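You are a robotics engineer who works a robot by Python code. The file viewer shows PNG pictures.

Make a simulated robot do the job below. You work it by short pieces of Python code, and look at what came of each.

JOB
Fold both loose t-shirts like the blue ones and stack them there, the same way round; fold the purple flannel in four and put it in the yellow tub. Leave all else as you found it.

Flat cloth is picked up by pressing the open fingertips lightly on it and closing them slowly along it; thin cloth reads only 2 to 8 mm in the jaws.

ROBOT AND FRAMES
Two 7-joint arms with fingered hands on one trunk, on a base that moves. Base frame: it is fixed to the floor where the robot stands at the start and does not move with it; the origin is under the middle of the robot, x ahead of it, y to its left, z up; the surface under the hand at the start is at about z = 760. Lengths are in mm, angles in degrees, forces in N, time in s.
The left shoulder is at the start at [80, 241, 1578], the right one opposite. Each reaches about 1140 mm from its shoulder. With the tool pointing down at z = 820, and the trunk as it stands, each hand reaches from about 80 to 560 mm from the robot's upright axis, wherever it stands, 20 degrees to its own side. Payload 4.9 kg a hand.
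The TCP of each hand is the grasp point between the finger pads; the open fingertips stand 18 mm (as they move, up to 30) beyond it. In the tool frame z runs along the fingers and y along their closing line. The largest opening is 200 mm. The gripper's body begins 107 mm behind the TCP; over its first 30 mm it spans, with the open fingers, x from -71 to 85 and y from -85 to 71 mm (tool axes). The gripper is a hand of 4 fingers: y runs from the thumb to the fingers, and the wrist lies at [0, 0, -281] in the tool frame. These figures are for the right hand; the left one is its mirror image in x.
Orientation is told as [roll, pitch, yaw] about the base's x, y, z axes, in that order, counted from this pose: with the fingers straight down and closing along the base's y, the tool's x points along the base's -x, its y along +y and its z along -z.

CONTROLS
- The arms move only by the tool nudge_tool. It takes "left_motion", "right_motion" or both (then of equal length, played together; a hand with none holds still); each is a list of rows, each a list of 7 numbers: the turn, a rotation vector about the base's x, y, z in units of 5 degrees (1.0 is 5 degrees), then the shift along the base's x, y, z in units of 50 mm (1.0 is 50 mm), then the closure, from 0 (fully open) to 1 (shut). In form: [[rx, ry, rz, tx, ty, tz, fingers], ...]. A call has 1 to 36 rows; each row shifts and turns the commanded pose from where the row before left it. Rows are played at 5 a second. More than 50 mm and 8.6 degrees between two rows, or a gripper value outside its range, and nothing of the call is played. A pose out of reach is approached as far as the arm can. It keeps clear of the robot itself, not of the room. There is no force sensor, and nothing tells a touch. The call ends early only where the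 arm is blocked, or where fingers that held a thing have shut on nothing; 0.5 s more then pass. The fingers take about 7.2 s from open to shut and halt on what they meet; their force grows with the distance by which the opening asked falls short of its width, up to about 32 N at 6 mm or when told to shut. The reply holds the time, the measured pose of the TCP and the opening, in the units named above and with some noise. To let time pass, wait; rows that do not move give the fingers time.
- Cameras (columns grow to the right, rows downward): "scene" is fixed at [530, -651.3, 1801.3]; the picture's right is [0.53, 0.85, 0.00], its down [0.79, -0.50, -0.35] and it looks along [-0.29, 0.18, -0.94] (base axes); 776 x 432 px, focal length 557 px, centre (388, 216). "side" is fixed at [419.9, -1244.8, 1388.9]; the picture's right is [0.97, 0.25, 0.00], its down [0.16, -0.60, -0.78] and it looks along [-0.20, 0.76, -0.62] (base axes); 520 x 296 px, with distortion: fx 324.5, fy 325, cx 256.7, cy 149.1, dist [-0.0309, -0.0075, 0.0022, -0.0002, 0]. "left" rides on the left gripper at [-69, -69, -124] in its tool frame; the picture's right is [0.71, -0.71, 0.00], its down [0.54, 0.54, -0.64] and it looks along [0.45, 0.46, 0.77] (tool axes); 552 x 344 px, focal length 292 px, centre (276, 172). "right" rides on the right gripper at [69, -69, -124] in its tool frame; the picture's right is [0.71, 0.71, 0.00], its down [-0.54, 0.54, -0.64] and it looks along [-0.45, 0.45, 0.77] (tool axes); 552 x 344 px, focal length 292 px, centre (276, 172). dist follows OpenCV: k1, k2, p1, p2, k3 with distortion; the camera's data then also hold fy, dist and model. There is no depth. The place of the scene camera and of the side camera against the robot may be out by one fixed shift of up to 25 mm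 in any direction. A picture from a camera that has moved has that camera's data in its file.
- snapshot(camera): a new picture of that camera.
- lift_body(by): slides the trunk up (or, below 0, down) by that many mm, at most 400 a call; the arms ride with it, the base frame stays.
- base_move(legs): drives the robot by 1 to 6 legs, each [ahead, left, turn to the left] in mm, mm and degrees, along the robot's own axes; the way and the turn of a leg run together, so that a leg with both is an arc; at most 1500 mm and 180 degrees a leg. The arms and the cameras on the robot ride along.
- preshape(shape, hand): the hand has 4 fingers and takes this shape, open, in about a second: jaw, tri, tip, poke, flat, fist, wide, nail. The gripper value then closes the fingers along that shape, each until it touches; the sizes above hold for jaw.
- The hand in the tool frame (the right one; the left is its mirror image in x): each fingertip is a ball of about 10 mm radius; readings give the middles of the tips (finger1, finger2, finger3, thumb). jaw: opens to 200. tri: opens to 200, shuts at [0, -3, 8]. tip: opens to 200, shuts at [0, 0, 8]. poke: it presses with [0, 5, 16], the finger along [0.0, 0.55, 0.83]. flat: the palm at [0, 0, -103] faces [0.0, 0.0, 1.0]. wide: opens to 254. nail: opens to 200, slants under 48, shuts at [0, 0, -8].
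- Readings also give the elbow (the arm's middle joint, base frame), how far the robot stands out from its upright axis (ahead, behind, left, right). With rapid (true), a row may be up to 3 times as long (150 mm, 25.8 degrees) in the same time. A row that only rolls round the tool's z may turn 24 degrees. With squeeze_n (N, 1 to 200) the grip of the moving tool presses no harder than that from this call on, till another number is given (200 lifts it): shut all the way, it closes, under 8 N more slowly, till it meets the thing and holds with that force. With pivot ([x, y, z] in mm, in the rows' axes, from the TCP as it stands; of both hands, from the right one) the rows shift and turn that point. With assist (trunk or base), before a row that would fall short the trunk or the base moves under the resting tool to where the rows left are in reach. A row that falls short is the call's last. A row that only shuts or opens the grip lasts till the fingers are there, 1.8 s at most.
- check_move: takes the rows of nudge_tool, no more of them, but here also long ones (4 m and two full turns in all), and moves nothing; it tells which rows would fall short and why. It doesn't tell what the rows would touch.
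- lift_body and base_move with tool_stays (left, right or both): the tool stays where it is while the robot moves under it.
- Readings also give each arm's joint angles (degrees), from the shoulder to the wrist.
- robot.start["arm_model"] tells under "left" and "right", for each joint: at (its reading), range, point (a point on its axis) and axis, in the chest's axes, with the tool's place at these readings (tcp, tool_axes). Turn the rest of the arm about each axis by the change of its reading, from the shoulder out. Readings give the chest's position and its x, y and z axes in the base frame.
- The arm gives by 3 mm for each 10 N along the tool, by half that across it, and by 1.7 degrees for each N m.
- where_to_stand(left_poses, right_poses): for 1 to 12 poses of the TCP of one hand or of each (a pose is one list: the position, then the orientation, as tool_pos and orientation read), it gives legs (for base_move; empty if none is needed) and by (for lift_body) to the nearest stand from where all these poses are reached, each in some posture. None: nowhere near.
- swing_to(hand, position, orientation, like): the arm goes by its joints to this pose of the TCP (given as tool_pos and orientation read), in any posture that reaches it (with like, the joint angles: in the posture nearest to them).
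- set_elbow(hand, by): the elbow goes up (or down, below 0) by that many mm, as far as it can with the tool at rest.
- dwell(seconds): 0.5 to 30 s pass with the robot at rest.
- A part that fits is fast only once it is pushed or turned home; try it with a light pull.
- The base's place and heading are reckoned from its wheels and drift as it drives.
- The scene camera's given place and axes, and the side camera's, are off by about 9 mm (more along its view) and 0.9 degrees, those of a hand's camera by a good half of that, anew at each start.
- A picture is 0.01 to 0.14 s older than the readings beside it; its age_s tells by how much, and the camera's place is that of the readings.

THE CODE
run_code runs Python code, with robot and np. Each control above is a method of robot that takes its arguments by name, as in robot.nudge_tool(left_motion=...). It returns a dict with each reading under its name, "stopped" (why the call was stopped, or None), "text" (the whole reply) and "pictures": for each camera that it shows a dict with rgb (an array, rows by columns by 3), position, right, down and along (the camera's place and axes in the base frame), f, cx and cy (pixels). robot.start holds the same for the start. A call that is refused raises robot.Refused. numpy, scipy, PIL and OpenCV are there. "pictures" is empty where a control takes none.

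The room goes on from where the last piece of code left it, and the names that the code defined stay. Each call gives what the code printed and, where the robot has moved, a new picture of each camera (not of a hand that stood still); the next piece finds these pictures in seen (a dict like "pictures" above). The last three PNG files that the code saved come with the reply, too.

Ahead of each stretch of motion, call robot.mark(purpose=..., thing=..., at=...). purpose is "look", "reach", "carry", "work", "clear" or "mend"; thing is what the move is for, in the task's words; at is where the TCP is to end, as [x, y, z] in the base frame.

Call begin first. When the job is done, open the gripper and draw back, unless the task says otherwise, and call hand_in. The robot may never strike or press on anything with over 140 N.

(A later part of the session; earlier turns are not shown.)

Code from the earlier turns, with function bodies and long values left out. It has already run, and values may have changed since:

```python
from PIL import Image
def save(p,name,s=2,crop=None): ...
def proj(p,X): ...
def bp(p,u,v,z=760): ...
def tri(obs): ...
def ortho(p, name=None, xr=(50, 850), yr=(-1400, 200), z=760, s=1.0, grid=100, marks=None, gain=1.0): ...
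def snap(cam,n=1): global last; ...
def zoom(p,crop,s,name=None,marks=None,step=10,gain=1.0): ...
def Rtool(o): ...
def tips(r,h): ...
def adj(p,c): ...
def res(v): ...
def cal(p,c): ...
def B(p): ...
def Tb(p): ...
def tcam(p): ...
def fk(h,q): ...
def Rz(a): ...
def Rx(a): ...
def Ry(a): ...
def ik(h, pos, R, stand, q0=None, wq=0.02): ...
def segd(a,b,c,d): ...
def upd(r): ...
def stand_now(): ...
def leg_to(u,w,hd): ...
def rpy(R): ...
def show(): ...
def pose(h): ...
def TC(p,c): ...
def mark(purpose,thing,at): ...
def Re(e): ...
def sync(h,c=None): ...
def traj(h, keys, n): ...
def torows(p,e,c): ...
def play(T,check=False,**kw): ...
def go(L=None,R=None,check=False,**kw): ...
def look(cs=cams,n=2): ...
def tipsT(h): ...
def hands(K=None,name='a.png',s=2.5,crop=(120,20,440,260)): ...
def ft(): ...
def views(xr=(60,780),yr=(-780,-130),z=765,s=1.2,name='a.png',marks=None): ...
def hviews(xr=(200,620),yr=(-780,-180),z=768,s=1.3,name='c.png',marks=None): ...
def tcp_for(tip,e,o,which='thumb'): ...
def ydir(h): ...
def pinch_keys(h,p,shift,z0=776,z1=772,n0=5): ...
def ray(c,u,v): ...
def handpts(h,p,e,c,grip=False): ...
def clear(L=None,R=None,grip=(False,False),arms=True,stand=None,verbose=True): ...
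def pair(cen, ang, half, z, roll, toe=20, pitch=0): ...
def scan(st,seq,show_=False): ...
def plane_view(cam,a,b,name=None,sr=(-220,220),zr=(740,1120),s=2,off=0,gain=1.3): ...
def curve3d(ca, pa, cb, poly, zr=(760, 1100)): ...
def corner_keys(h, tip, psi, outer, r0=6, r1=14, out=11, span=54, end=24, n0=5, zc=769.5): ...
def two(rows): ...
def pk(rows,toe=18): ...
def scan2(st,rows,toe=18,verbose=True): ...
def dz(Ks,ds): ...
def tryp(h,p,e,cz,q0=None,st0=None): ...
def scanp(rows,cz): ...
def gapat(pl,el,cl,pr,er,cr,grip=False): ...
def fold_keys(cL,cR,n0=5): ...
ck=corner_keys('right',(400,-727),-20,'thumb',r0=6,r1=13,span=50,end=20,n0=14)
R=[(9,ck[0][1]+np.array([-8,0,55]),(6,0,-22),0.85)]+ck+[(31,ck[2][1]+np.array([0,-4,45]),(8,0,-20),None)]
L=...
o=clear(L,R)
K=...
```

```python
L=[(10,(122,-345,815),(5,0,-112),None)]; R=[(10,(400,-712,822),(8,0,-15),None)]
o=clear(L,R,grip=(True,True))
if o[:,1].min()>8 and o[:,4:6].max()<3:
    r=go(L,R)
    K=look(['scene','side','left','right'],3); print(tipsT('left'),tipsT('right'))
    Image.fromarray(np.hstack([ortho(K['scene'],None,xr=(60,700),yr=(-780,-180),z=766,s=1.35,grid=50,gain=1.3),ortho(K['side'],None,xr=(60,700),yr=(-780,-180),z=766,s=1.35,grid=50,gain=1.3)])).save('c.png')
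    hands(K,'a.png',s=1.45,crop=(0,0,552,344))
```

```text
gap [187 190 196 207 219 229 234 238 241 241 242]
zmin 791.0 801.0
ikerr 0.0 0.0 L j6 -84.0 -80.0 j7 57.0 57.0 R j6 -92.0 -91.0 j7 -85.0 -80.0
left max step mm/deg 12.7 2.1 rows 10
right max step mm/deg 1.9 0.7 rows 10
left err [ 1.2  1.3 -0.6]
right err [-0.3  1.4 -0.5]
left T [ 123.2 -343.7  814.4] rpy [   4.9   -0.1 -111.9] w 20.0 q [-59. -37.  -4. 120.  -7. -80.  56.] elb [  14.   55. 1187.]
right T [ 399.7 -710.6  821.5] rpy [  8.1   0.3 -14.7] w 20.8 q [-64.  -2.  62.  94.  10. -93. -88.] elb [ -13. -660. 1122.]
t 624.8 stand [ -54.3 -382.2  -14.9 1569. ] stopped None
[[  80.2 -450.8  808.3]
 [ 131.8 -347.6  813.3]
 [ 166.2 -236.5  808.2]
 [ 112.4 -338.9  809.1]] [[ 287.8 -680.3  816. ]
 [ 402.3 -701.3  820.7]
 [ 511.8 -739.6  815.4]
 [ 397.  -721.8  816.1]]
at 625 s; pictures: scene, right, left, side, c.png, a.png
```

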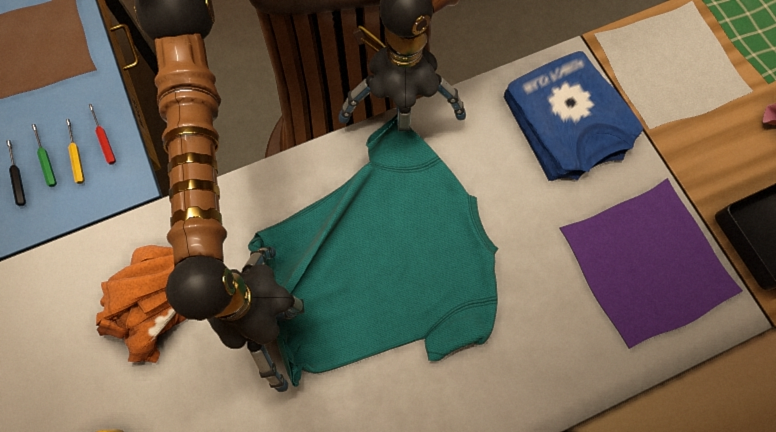

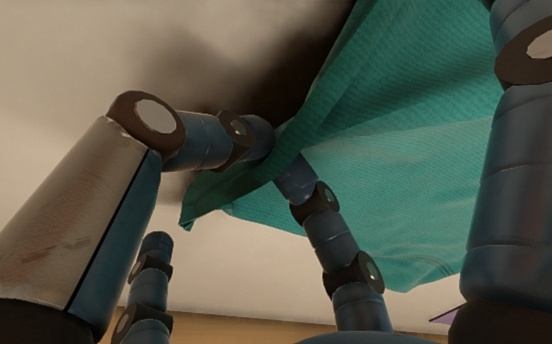

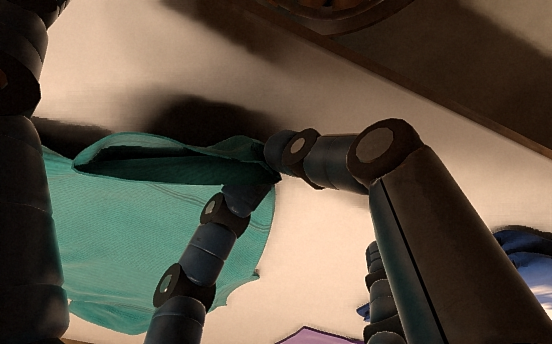

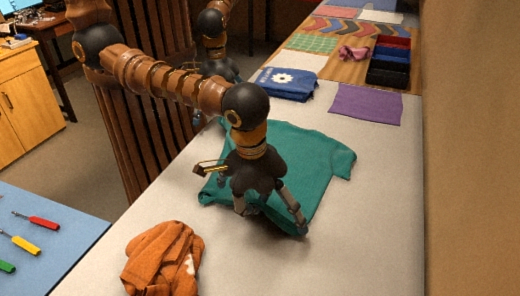

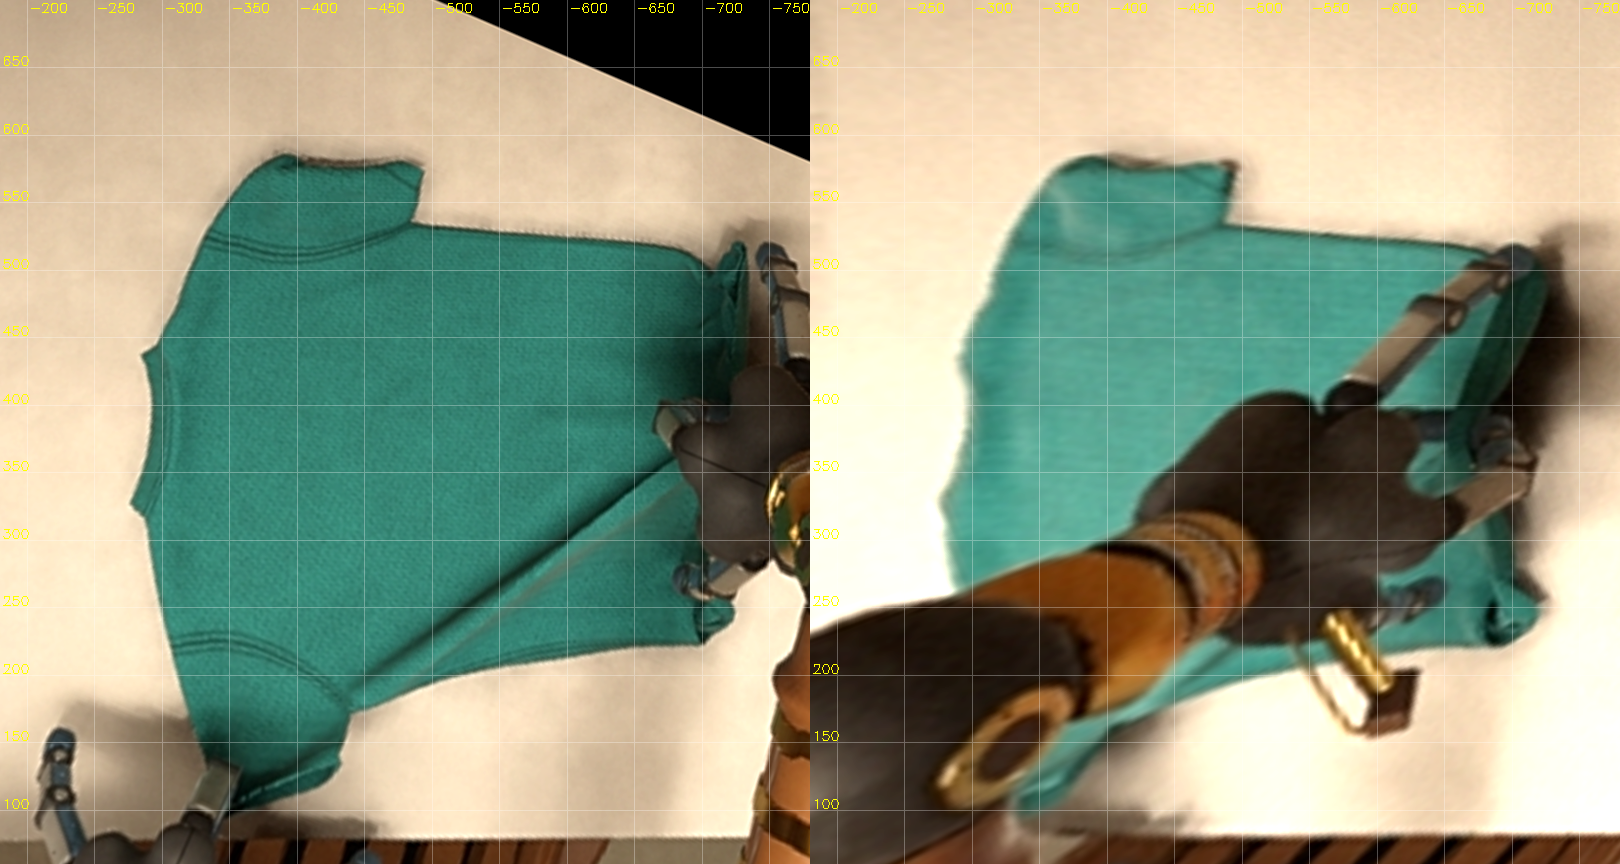

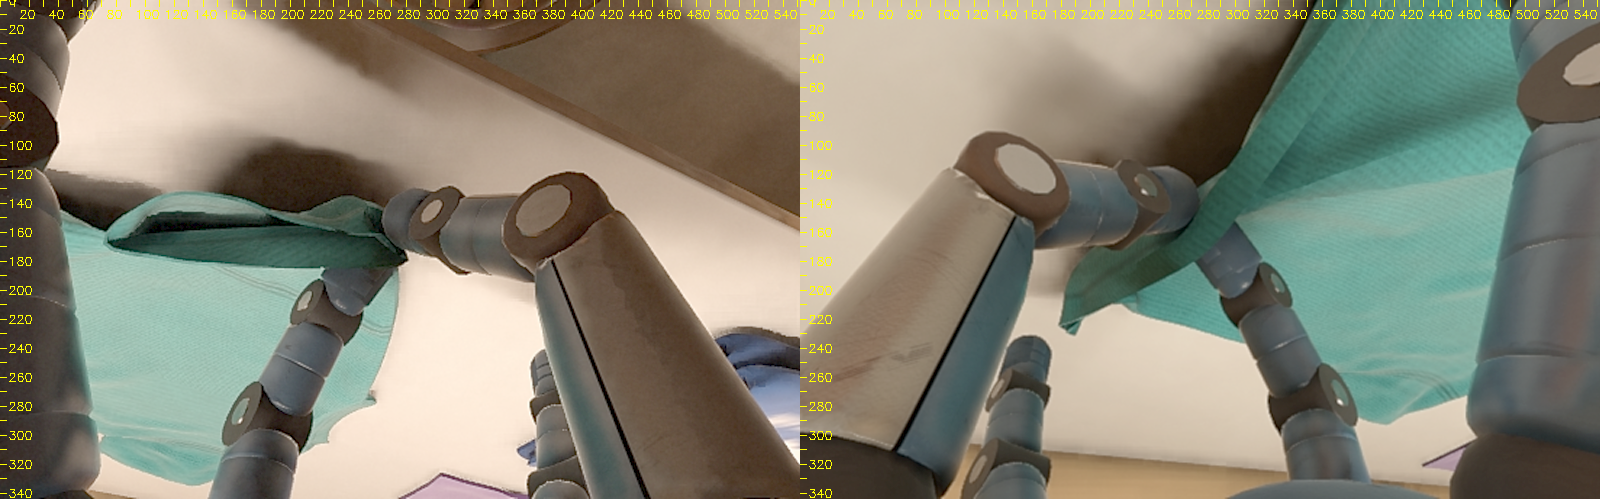

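```python
L=[(4,(126,-358,810),None,None),(24,None,None,None)]
R=[(4,(392,-730,793),None,None),(10,(390,-742,794),None,0.82),(14,(380,-750,850),(6,0,-18),0.85),(24,(232,-715,862),(5,0,-35),0.83)]
o=clear(L,R,grip=(True,False))
if o[:,1].min()>8 and o[:,4:6].max()<3:
    mark('reach','green t-shirt',(232,-715,780))
    r=go(L,R)
    K=look(['scene','side','left','right'],5)
    Image.fromarray(np.hstack([ortho(K['scene'],None,xr=(60,700),yr=(-780,-180),z=766,s=1.35,grid=50,gain=1.3),ortho(K['side'],None,xr=(60,700),yr=(-780,-180),z=766,s=1.35,grid=50,gain=1.3)])).save('c.png')
    Image.fromarray(zoom(K['right'],(190,30,400,310),3.8,gain=2.3)).save('a.png')
```

```text
gap [241 240 238 235 234 234 233 233 233 233 233 236 242 248 254 258 246 230 213 195 179 164 154 147 144]
zmin 789.0 770.0
ikerr 0.0 0.0 L j6 -80.0 -80.0 j7 56.0 57.0 R j6 -96.0 -88.0 j7 -90.0 -48.0
left max step mm/deg 5.0 0.0 rows 24
right max step mm/deg 21.8 2.3 rows 24
left err [ 0.7  1.1 -1.3]
right err [-0.9  1.7  0.1]
left T [ 126.7 -356.9  808.7] rpy [   4.8    0.  -111.9] w 20.0 q [-58. -35.  -4. 118.  -6. -80.  56.] elb [  16.   43. 1179.]
right T [ 231.1 -713.3  862.1] rpy [  5.2  -0.1 -34.9] w 32.4 q [-51. -32.  34. 119.  21. -88. -48.] elb [-196. -777. 1172.]
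t 630.0 stand [ -54.3 -382.2  -14.9 1568.6] stopped None
at 630 s; pictures: scene, right, left, side, c.png, a.png
```

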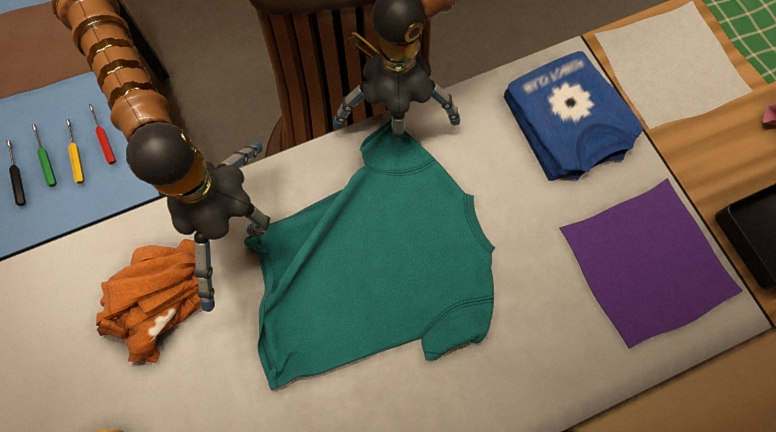

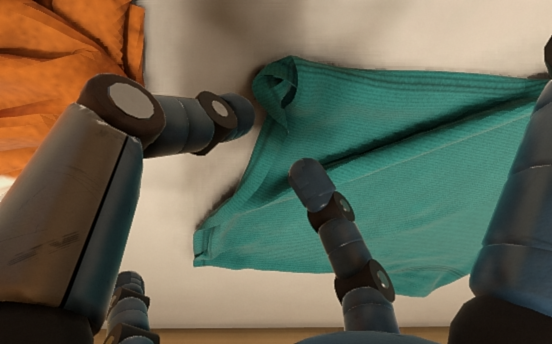

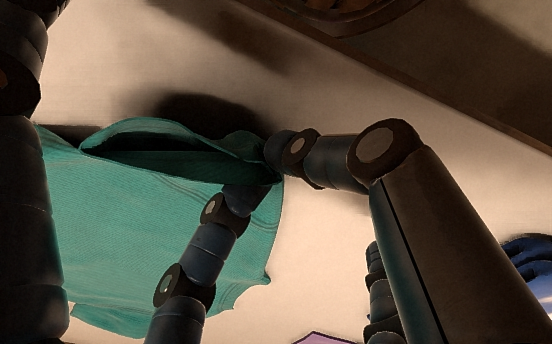

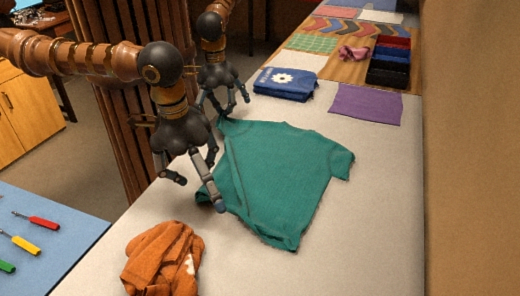

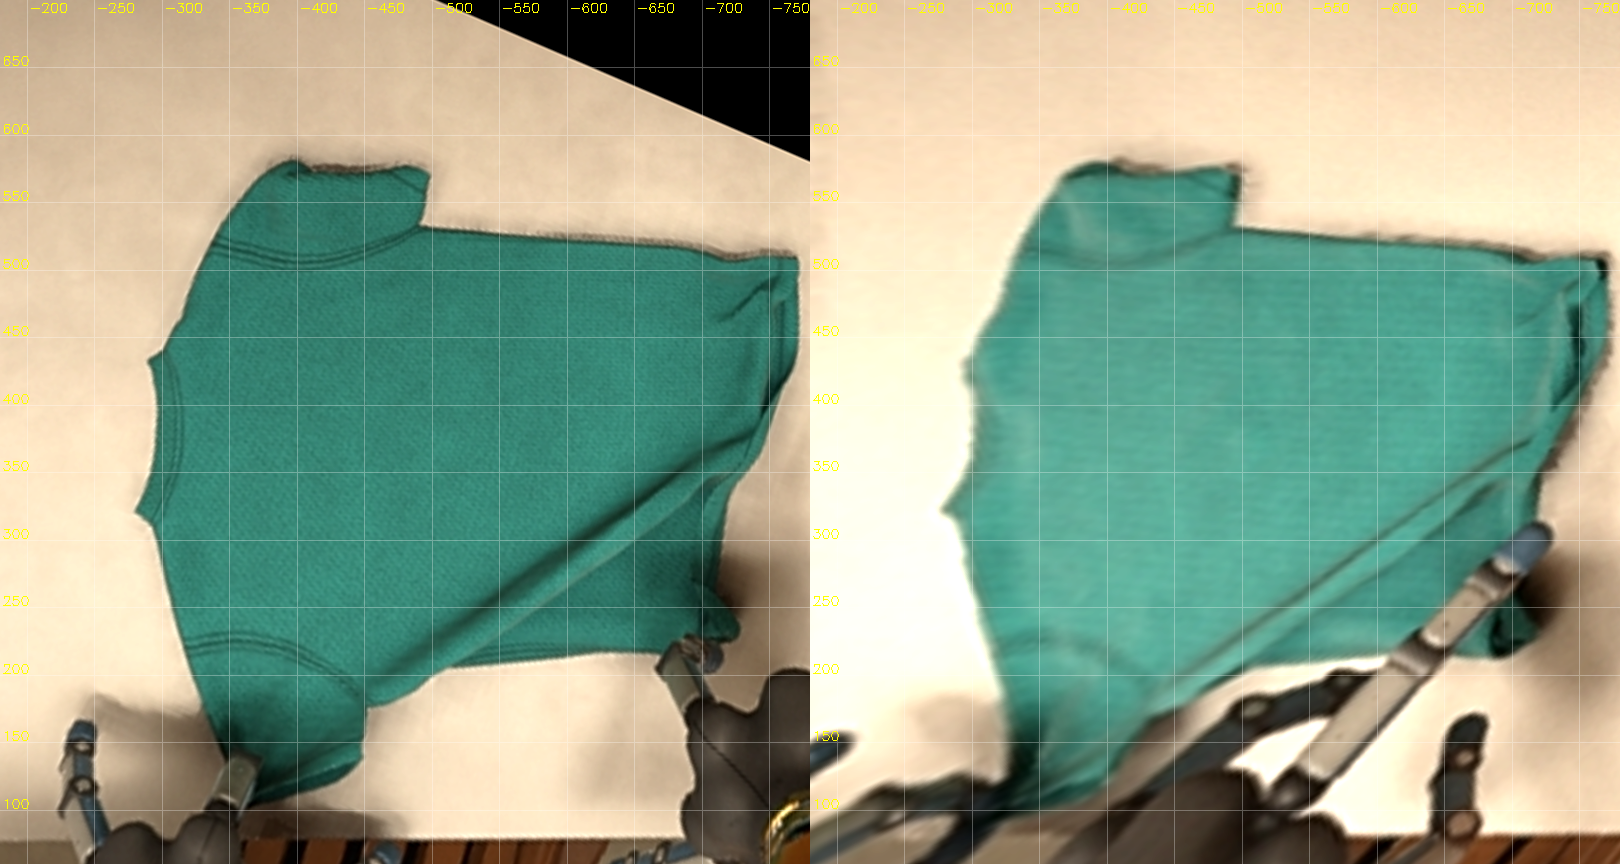

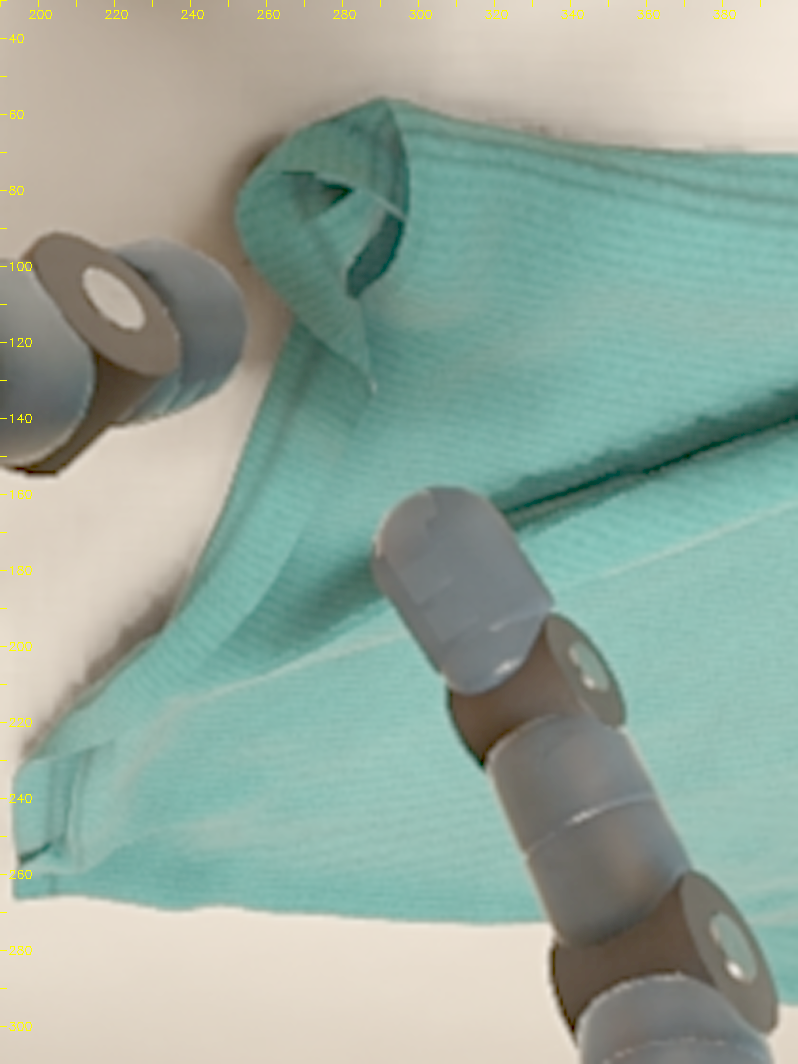

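```python
Image.fromarray(np.hstack([zoom(K['scene'],(225,210,295,280),11,gain=2.0),zoom(K['side'],(175,160,245,230),11,gain=2.2)])).save('a.png')
print(tri([(K['right'],252,86),(K['scene'],245,244)]),tri([(K['right'],252,86),(K['side'],196,197)]),bp(K['right'],290,56,768),bp(K['right'],287,132,772),bp(K['right'],280,78,795))
```

```text
(array([ 237.6, -724.3,  772.5]), [2.00373448971288, 2.003734489712951]) (array([ 231.9, -721.4,  785.8]), [2.258243991083007, 2.2582439910830803]) [ 212.1 -697.8  768. ] [ 275.5 -687.   772. ] [ 217.3 -706.2  795. ]
at 630 s; pictures: a.png
```

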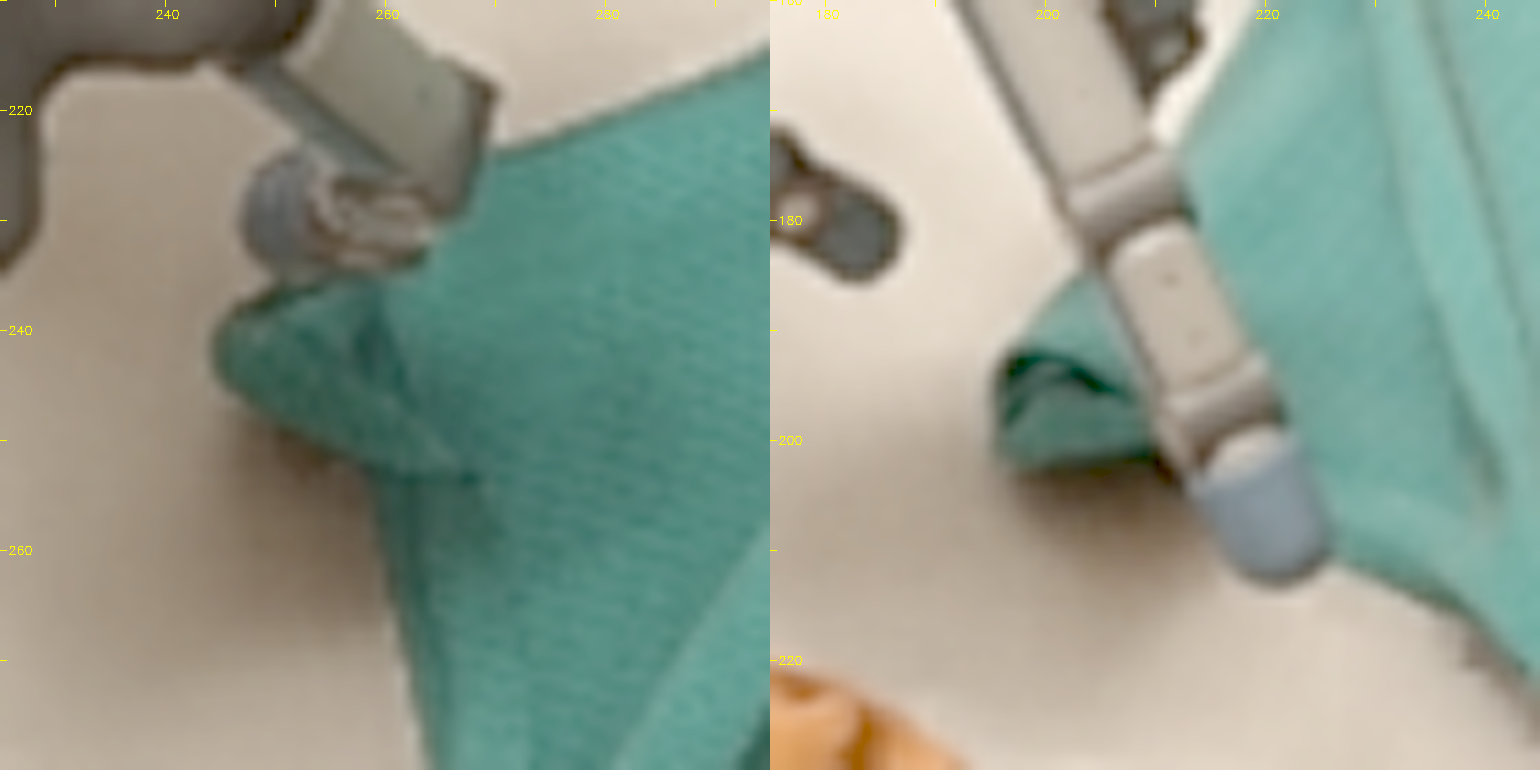

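```python
e=bp(K['right'],340,67,768); print(e,bp(K['right'],360,69,768))
ck=corner_keys('right',(213,-655),-65,'thumb',r0=6,r1=13,span=52,end=22,n0=7)
R=[(4,ck[0][1]+np.array([0,-8,35]),(6,0,-58),0.84)]+ck+[(27,(188,-662,845),(8,0,-65),None)]
L=[(19,None,None,None),(27,(126,-352,822),None,None)]
o=clear(L,R,grip=(True,False))
if o[:,1].min()>8 and o[:,4:6].max()<3:
    mark('mend','green t-shirt',(188,-662,845))
    r=go(L,R)
    K=look(['scene','side','left','right'],4); print(tipsT('right'))
    Image.fromarray(np.hstack([ortho(K['scene'],None,xr=(60,700),yr=(-780,-180),z=766,s=1.35,grid=50,gain=1.3),ortho(K['side'],None,xr=(60,700),yr=(-780,-180),z=766,s=1.35,grid=50,gain=1.3)])).save('c.png')
    Image.fromarray(np.hstack([zoom(K['right'],(130,40,400,290),3.2,gain=2.3),zoom(K['side'],(160,140,260,240),8,gain=2.2)])).save('a.png')
```

```text
[ 214.3 -658.7  768. ] [ 213.4 -642.9  768. ]
gap [144 131 104  81  71  69  70  71  72  73  75  76  78  79  80  81  81  81  81  81  79  75  69  65  62  61  60  60]
zmin 789.0 755.0
ikerr 0.0 0.0 L j6 -81.0 -80.0 j7 56.0 56.0 R j6 -88.0 -67.0 j7 -47.0 -14.0
left max step mm/deg 2.5 0.0 rows 27
right max step mm/deg 24.9 7.7 rows 27
left err [ 0.1  0.9 -0.8]
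right err [-1.1  1.9  0.4]
left T [ 126.1 -351.1  821.2] rpy [   4.9   -0.1 -111.9] w 20.0 q [-58. -36.  -4. 120.  -6. -81.  55.] elb [  14.   49. 1184.]
right T [ 186.9 -660.1  845.4] rpy [  8.3  -0.1 -64.8] w 15.6 q [-39. -37.  17. 122.  12. -78. -16.] elb [-253. -746. 1190.]
t 635.7 stand [ -54.3 -382.2  -14.9 1569.3] stopped None
[[ 138.7 -554.4  839.4]
 [ 194.8 -656.6  844. ]
 [ 237.1 -764.4  838.6]
 [ 176.9 -664.3  839.1]]
at 636 s; pictures: scene, right, left, side, c.png, a.png
```

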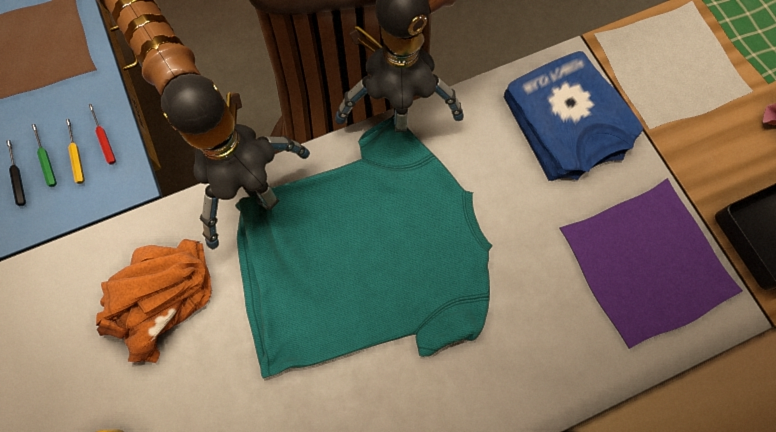

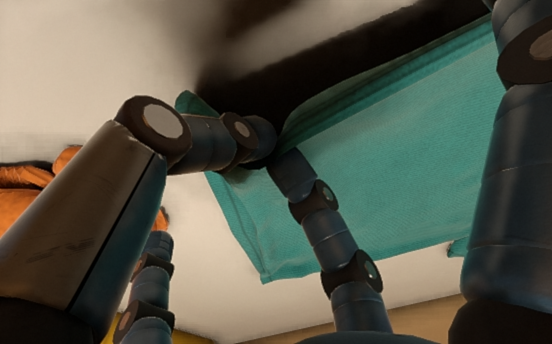

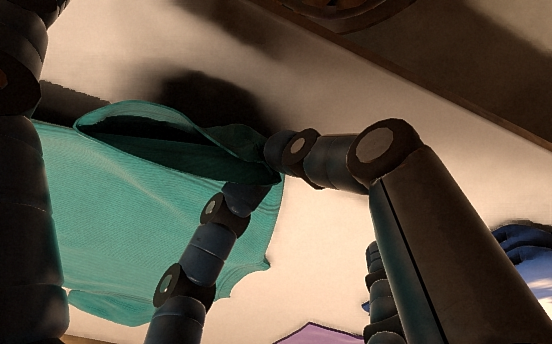

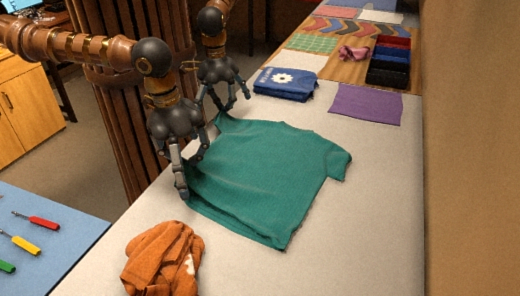

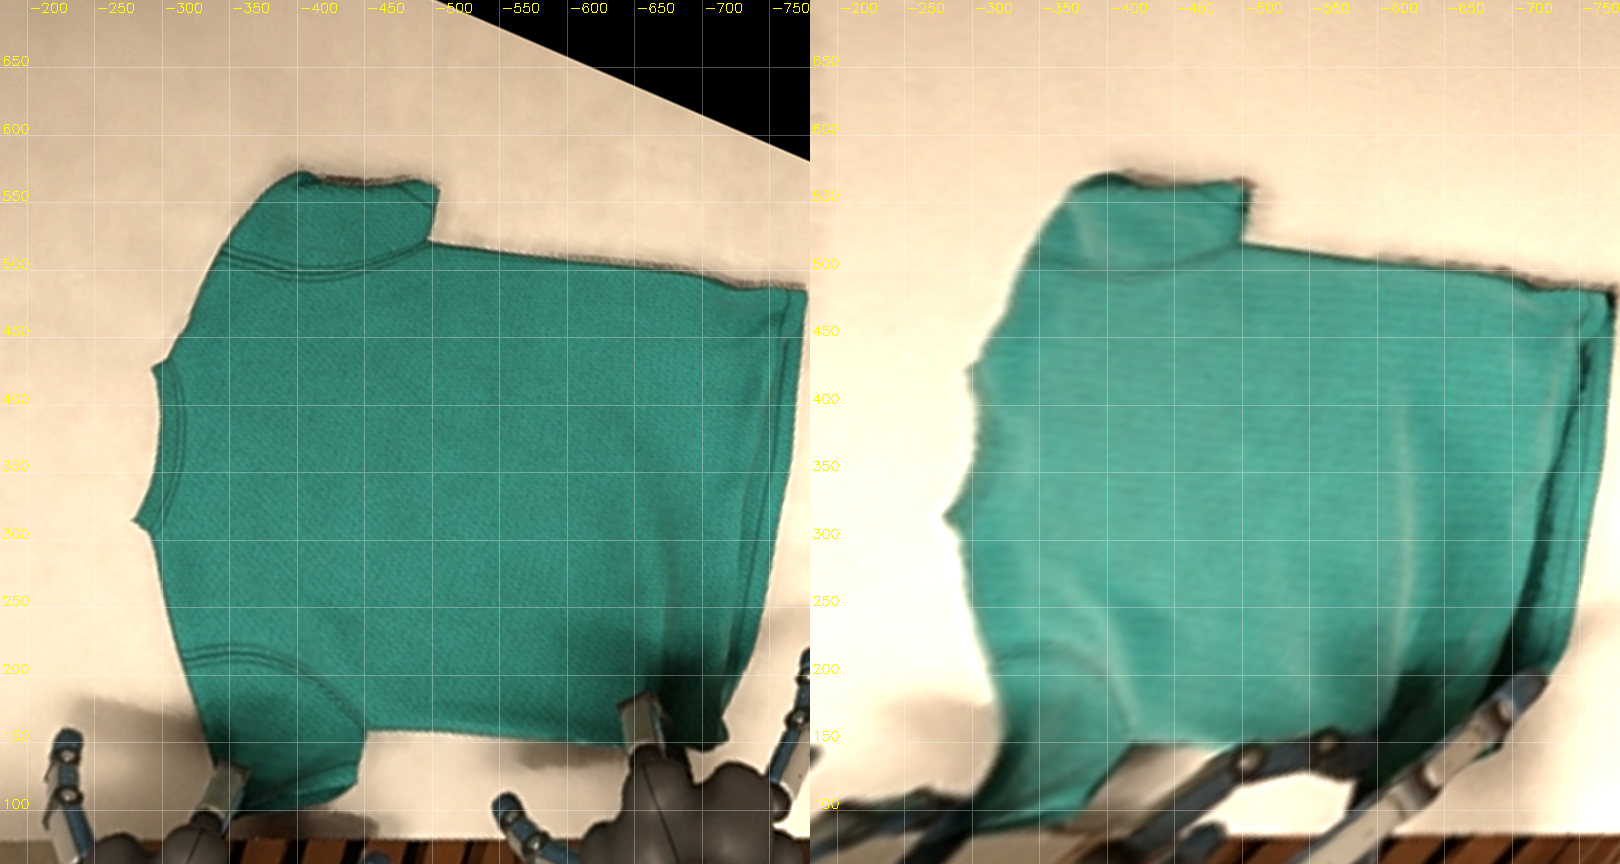

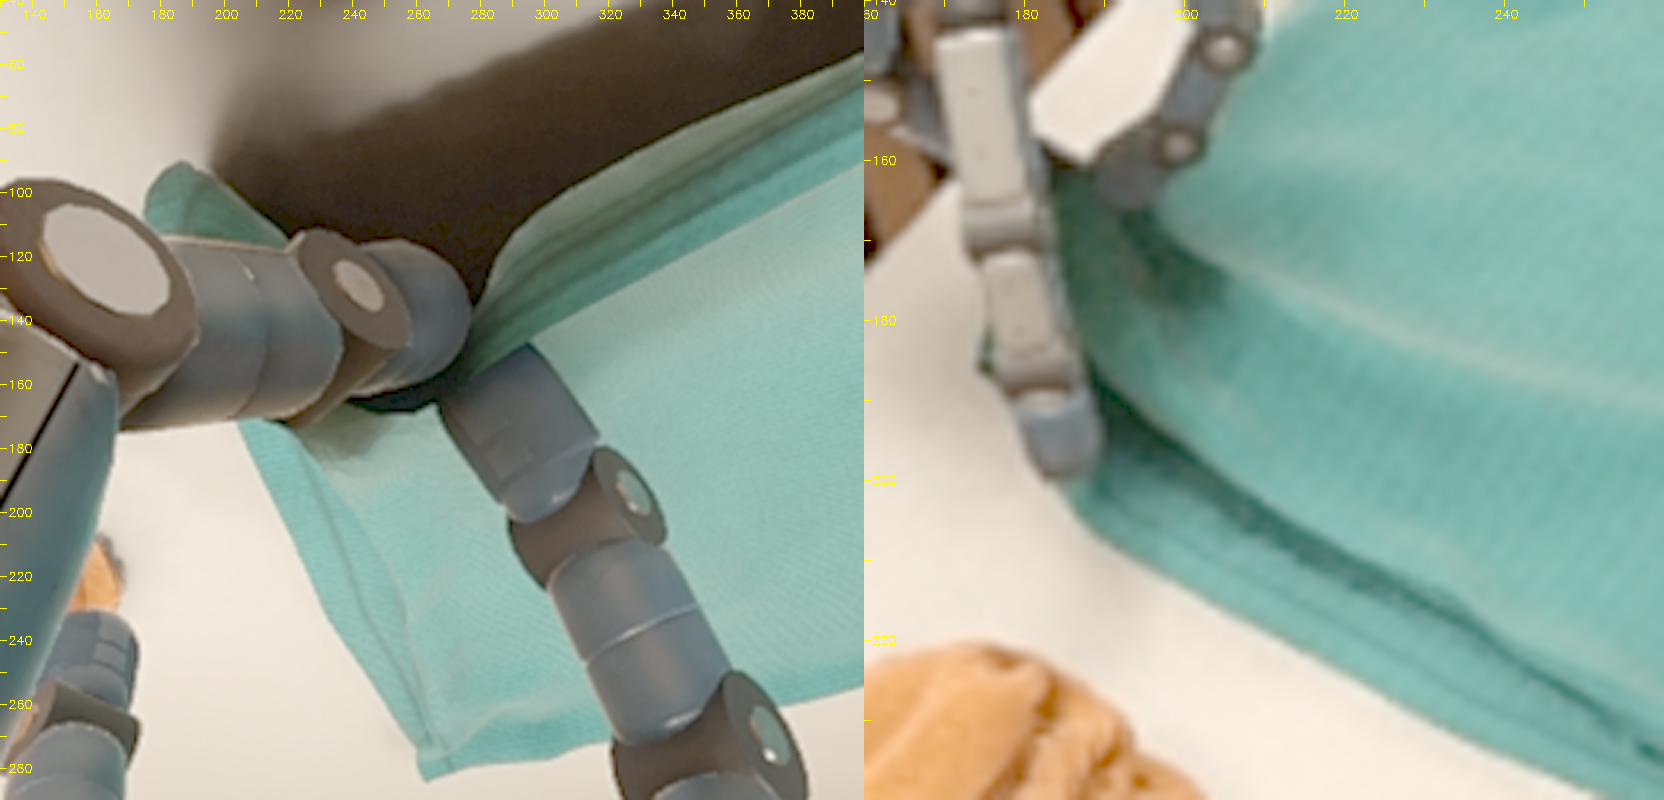

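```python
def SF(C,th):
    C=np.array(C,float); ex=np.array([np.cos(np.radians(th)),np.sin(np.radians(th))]); ey=np.array([ex[1],-ex[0]])
    return lambda x,y,z: np.r_[C+x*ex+y*ey,z]
sf=SF((371.5,-286.5),-6.8)
L=[(8,sf(-98,96,895),(2,0,-110),None),(17,sf(52,97,806),(-4,0,-107),None)]
R=[(8,sf(-92,394,843),(4,0,-60),None),(17,sf(-21,397,801),(0,0,-57),None)]
o=clear(L,R,grip=(True,True))
if o[:,1].min()>8 and o[:,4:6].max()<3:
    mark('work','green t-shirt',L[-1][1])
    r=go(L,R)
    K=look(['scene','side','left','right'],3)
    Image.fromarray(np.hstack([ortho(K['scene'],None,xr=(160,640),yr=(-820,-220),z=772,s=1.35,grid=50,gain=1.3,marks=[sf(-90,20,0),sf(-90,250,0),sf(-90,470,0),sf(0,250,0)]),ortho(K['side'],None,xr=(160,640),yr=(-820,-220),z=772,s=1.35,grid=50,gain=1.3)])).save('c.png')
```

```text
gap [ 86  84  79  72  68  65  66  69  74  80  86  95 104 112 115 119 121 122]
zmin 785.0 781.0
ikerr 0.0 0.0 L j6 -98.0 -81.0 j7 20.0 56.0 R j6 -89.0 -78.0 j7 -29.0 -15.0
left max step mm/deg 26.1 1.0 rows 17
right max step mm/deg 12.4 1.1 rows 17
left err [ 0.7  0.8 -1.3]
right err [-0.6  1.8  0.4]
left T [ 412.3 -388.2  804.7] rpy [  -4.    -0.2 -107. ] w 20.0 q [-51.  -6.  29.  96.   4. -94.  20.] elb [  97. -152. 1121.]
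right T [ 303.  -676.4  801.4] rpy [  0.    0.  -56.6] w 15.6 q [-47. -17.  29. 104.   8. -89. -30.] elb [-109. -702. 1131.]
t 640.0 stand [ -54.3 -382.2  -14.9 1569.3] stopped None
at 640 s; pictures: scene, right, left, side, c.png
```

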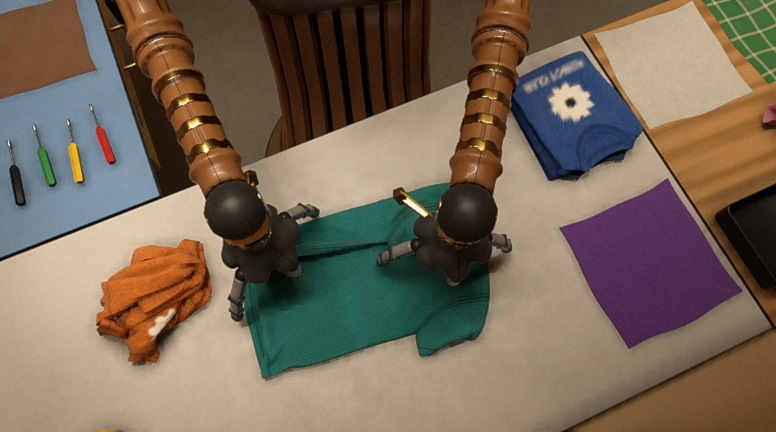

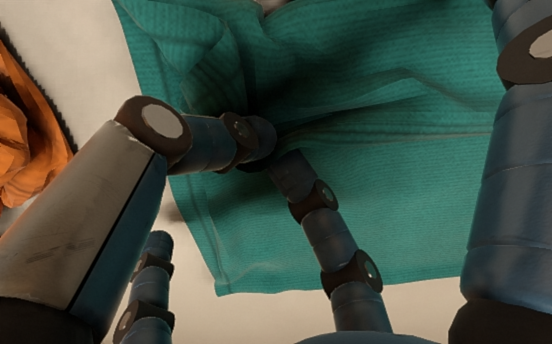

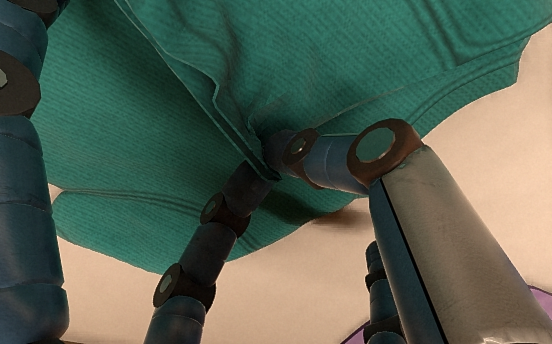

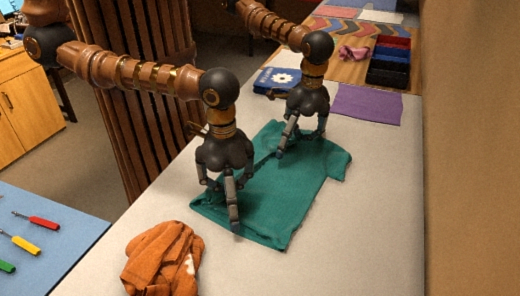

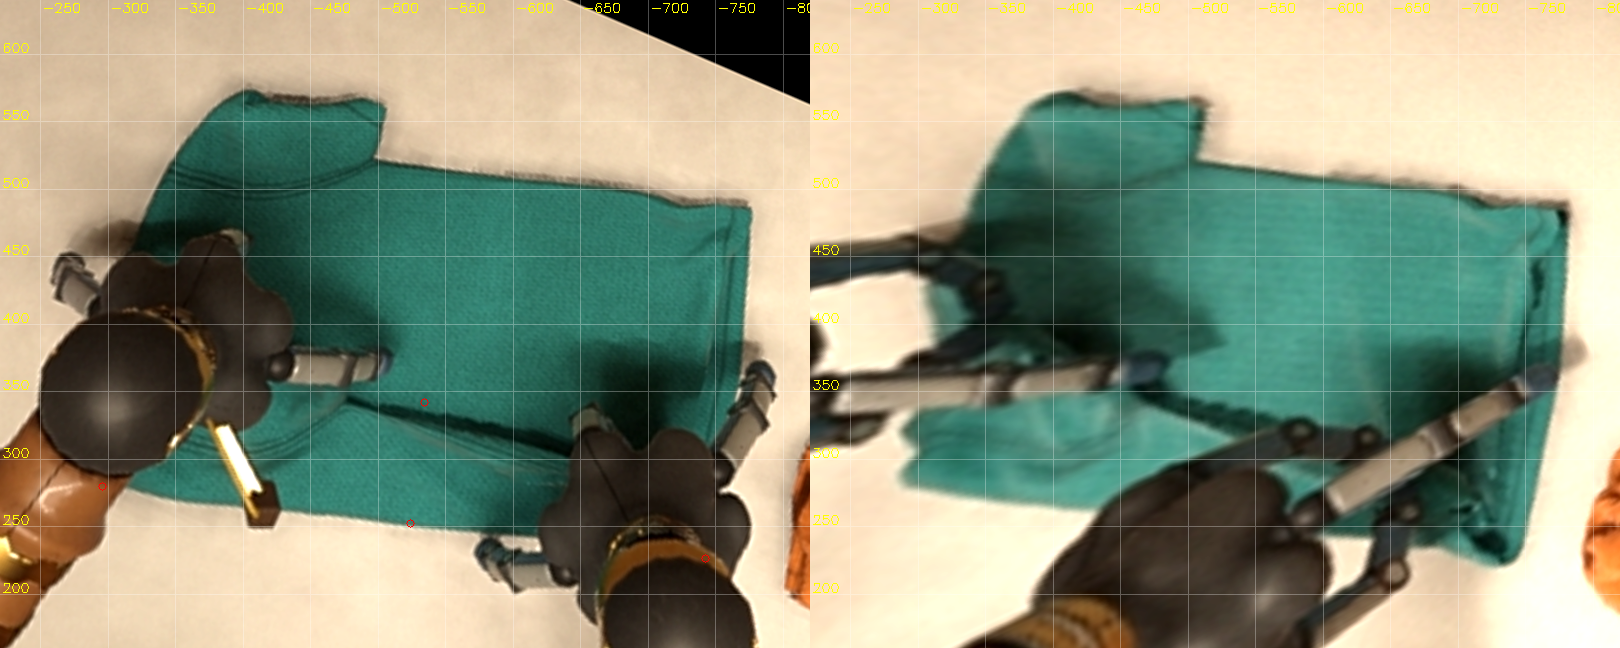

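```python
ckl=corner_keys('left',(571,-400),-80,'f2',r0=5,r1=11); ckr=corner_keys('right',(484,-776),-135,'f2',r0=6,r1=13)
L=[(3,sf(53,97,797),None,None),(9,sf(56,97,798),None,0.83),(13,sf(68,98,850),(-4,0,-103),None),(27,ckl[0][1]+np.array([-5,0,85]),(-5,0,-80),None)]
R=[(3,sf(-11,398,793),None,None),(9,sf(-7,399,794),None,0.83),(13,sf(4,400,850),(0,0,-62),None),(27,ckr[0][1]+np.array([-5,0,85]),(-6,0,-135),None)]
o=clear(L,R)
if o[:,1].min()>8 and o[:,4:6].max()<3:
    mark('reach','green t-shirt',(510,-590,865))
    r=go(L,R)
    K=look(['scene','side','left','right'],4)
    Image.fromarray(np.hstack([ortho(K['scene'],None,xr=(160,640),yr=(-820,-220),z=772,s=1.35,grid=50,gain=1.3,marks=[sf(-90,20,0),sf(-90,250,0),sf(-90,470,0),sf(0,250,0)]),ortho(K['side'],None,xr=(160,640),yr=(-820,-220),z=772,s=1.35,grid=50,gain=1.3)])).save('c.png')
    hands(K,'a.png',s=2.2,crop=(100,0,450,260))
    Image.fromarray(zoom(K['side'],(175,160,305,260),9,gain=2.0)).save('b.png')
```

```text
gap [101 102 102 102 101 100  99  98  97  96  97  98  99 100 103 104  95  84  72  60  51  47  51  61  72  83  90  93]
zmin 776.0 773.0
ikerr 0.0 0.0 L j6 -102.0 -93.0 j7 20.0 28.0 R j6 -102.0 -88.0 j7 -30.0 21.0
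left max step mm/deg 18.0 2.2 rows 27
right max step mm/deg 19.3 7.4 rows 27
left err [ 0.6  1.1 -0.8]
right err [-0.6  1.7 -0.8]
left T [ 551.7 -401.5  864.5] rpy [ -5.3  -0.1 -80.3] w 32.8 q [ -42.   14.   40.   86.   -6. -101.   27.] elb [ 180. -271. 1143.]
right T [ 467.8 -763.7  865. ] rpy [  -6.3    0.  -135. ] w 34.4 q [ -33.   16.   44.   84.   -8. -101.   20.] elb [ 109. -617. 1147.]
t 646.3 stand [ -54.4 -382.2  -14.9 1569.4] stopped None
at 646 s; pictures: scene, right, left, side, c.png, a.png, b.png
```

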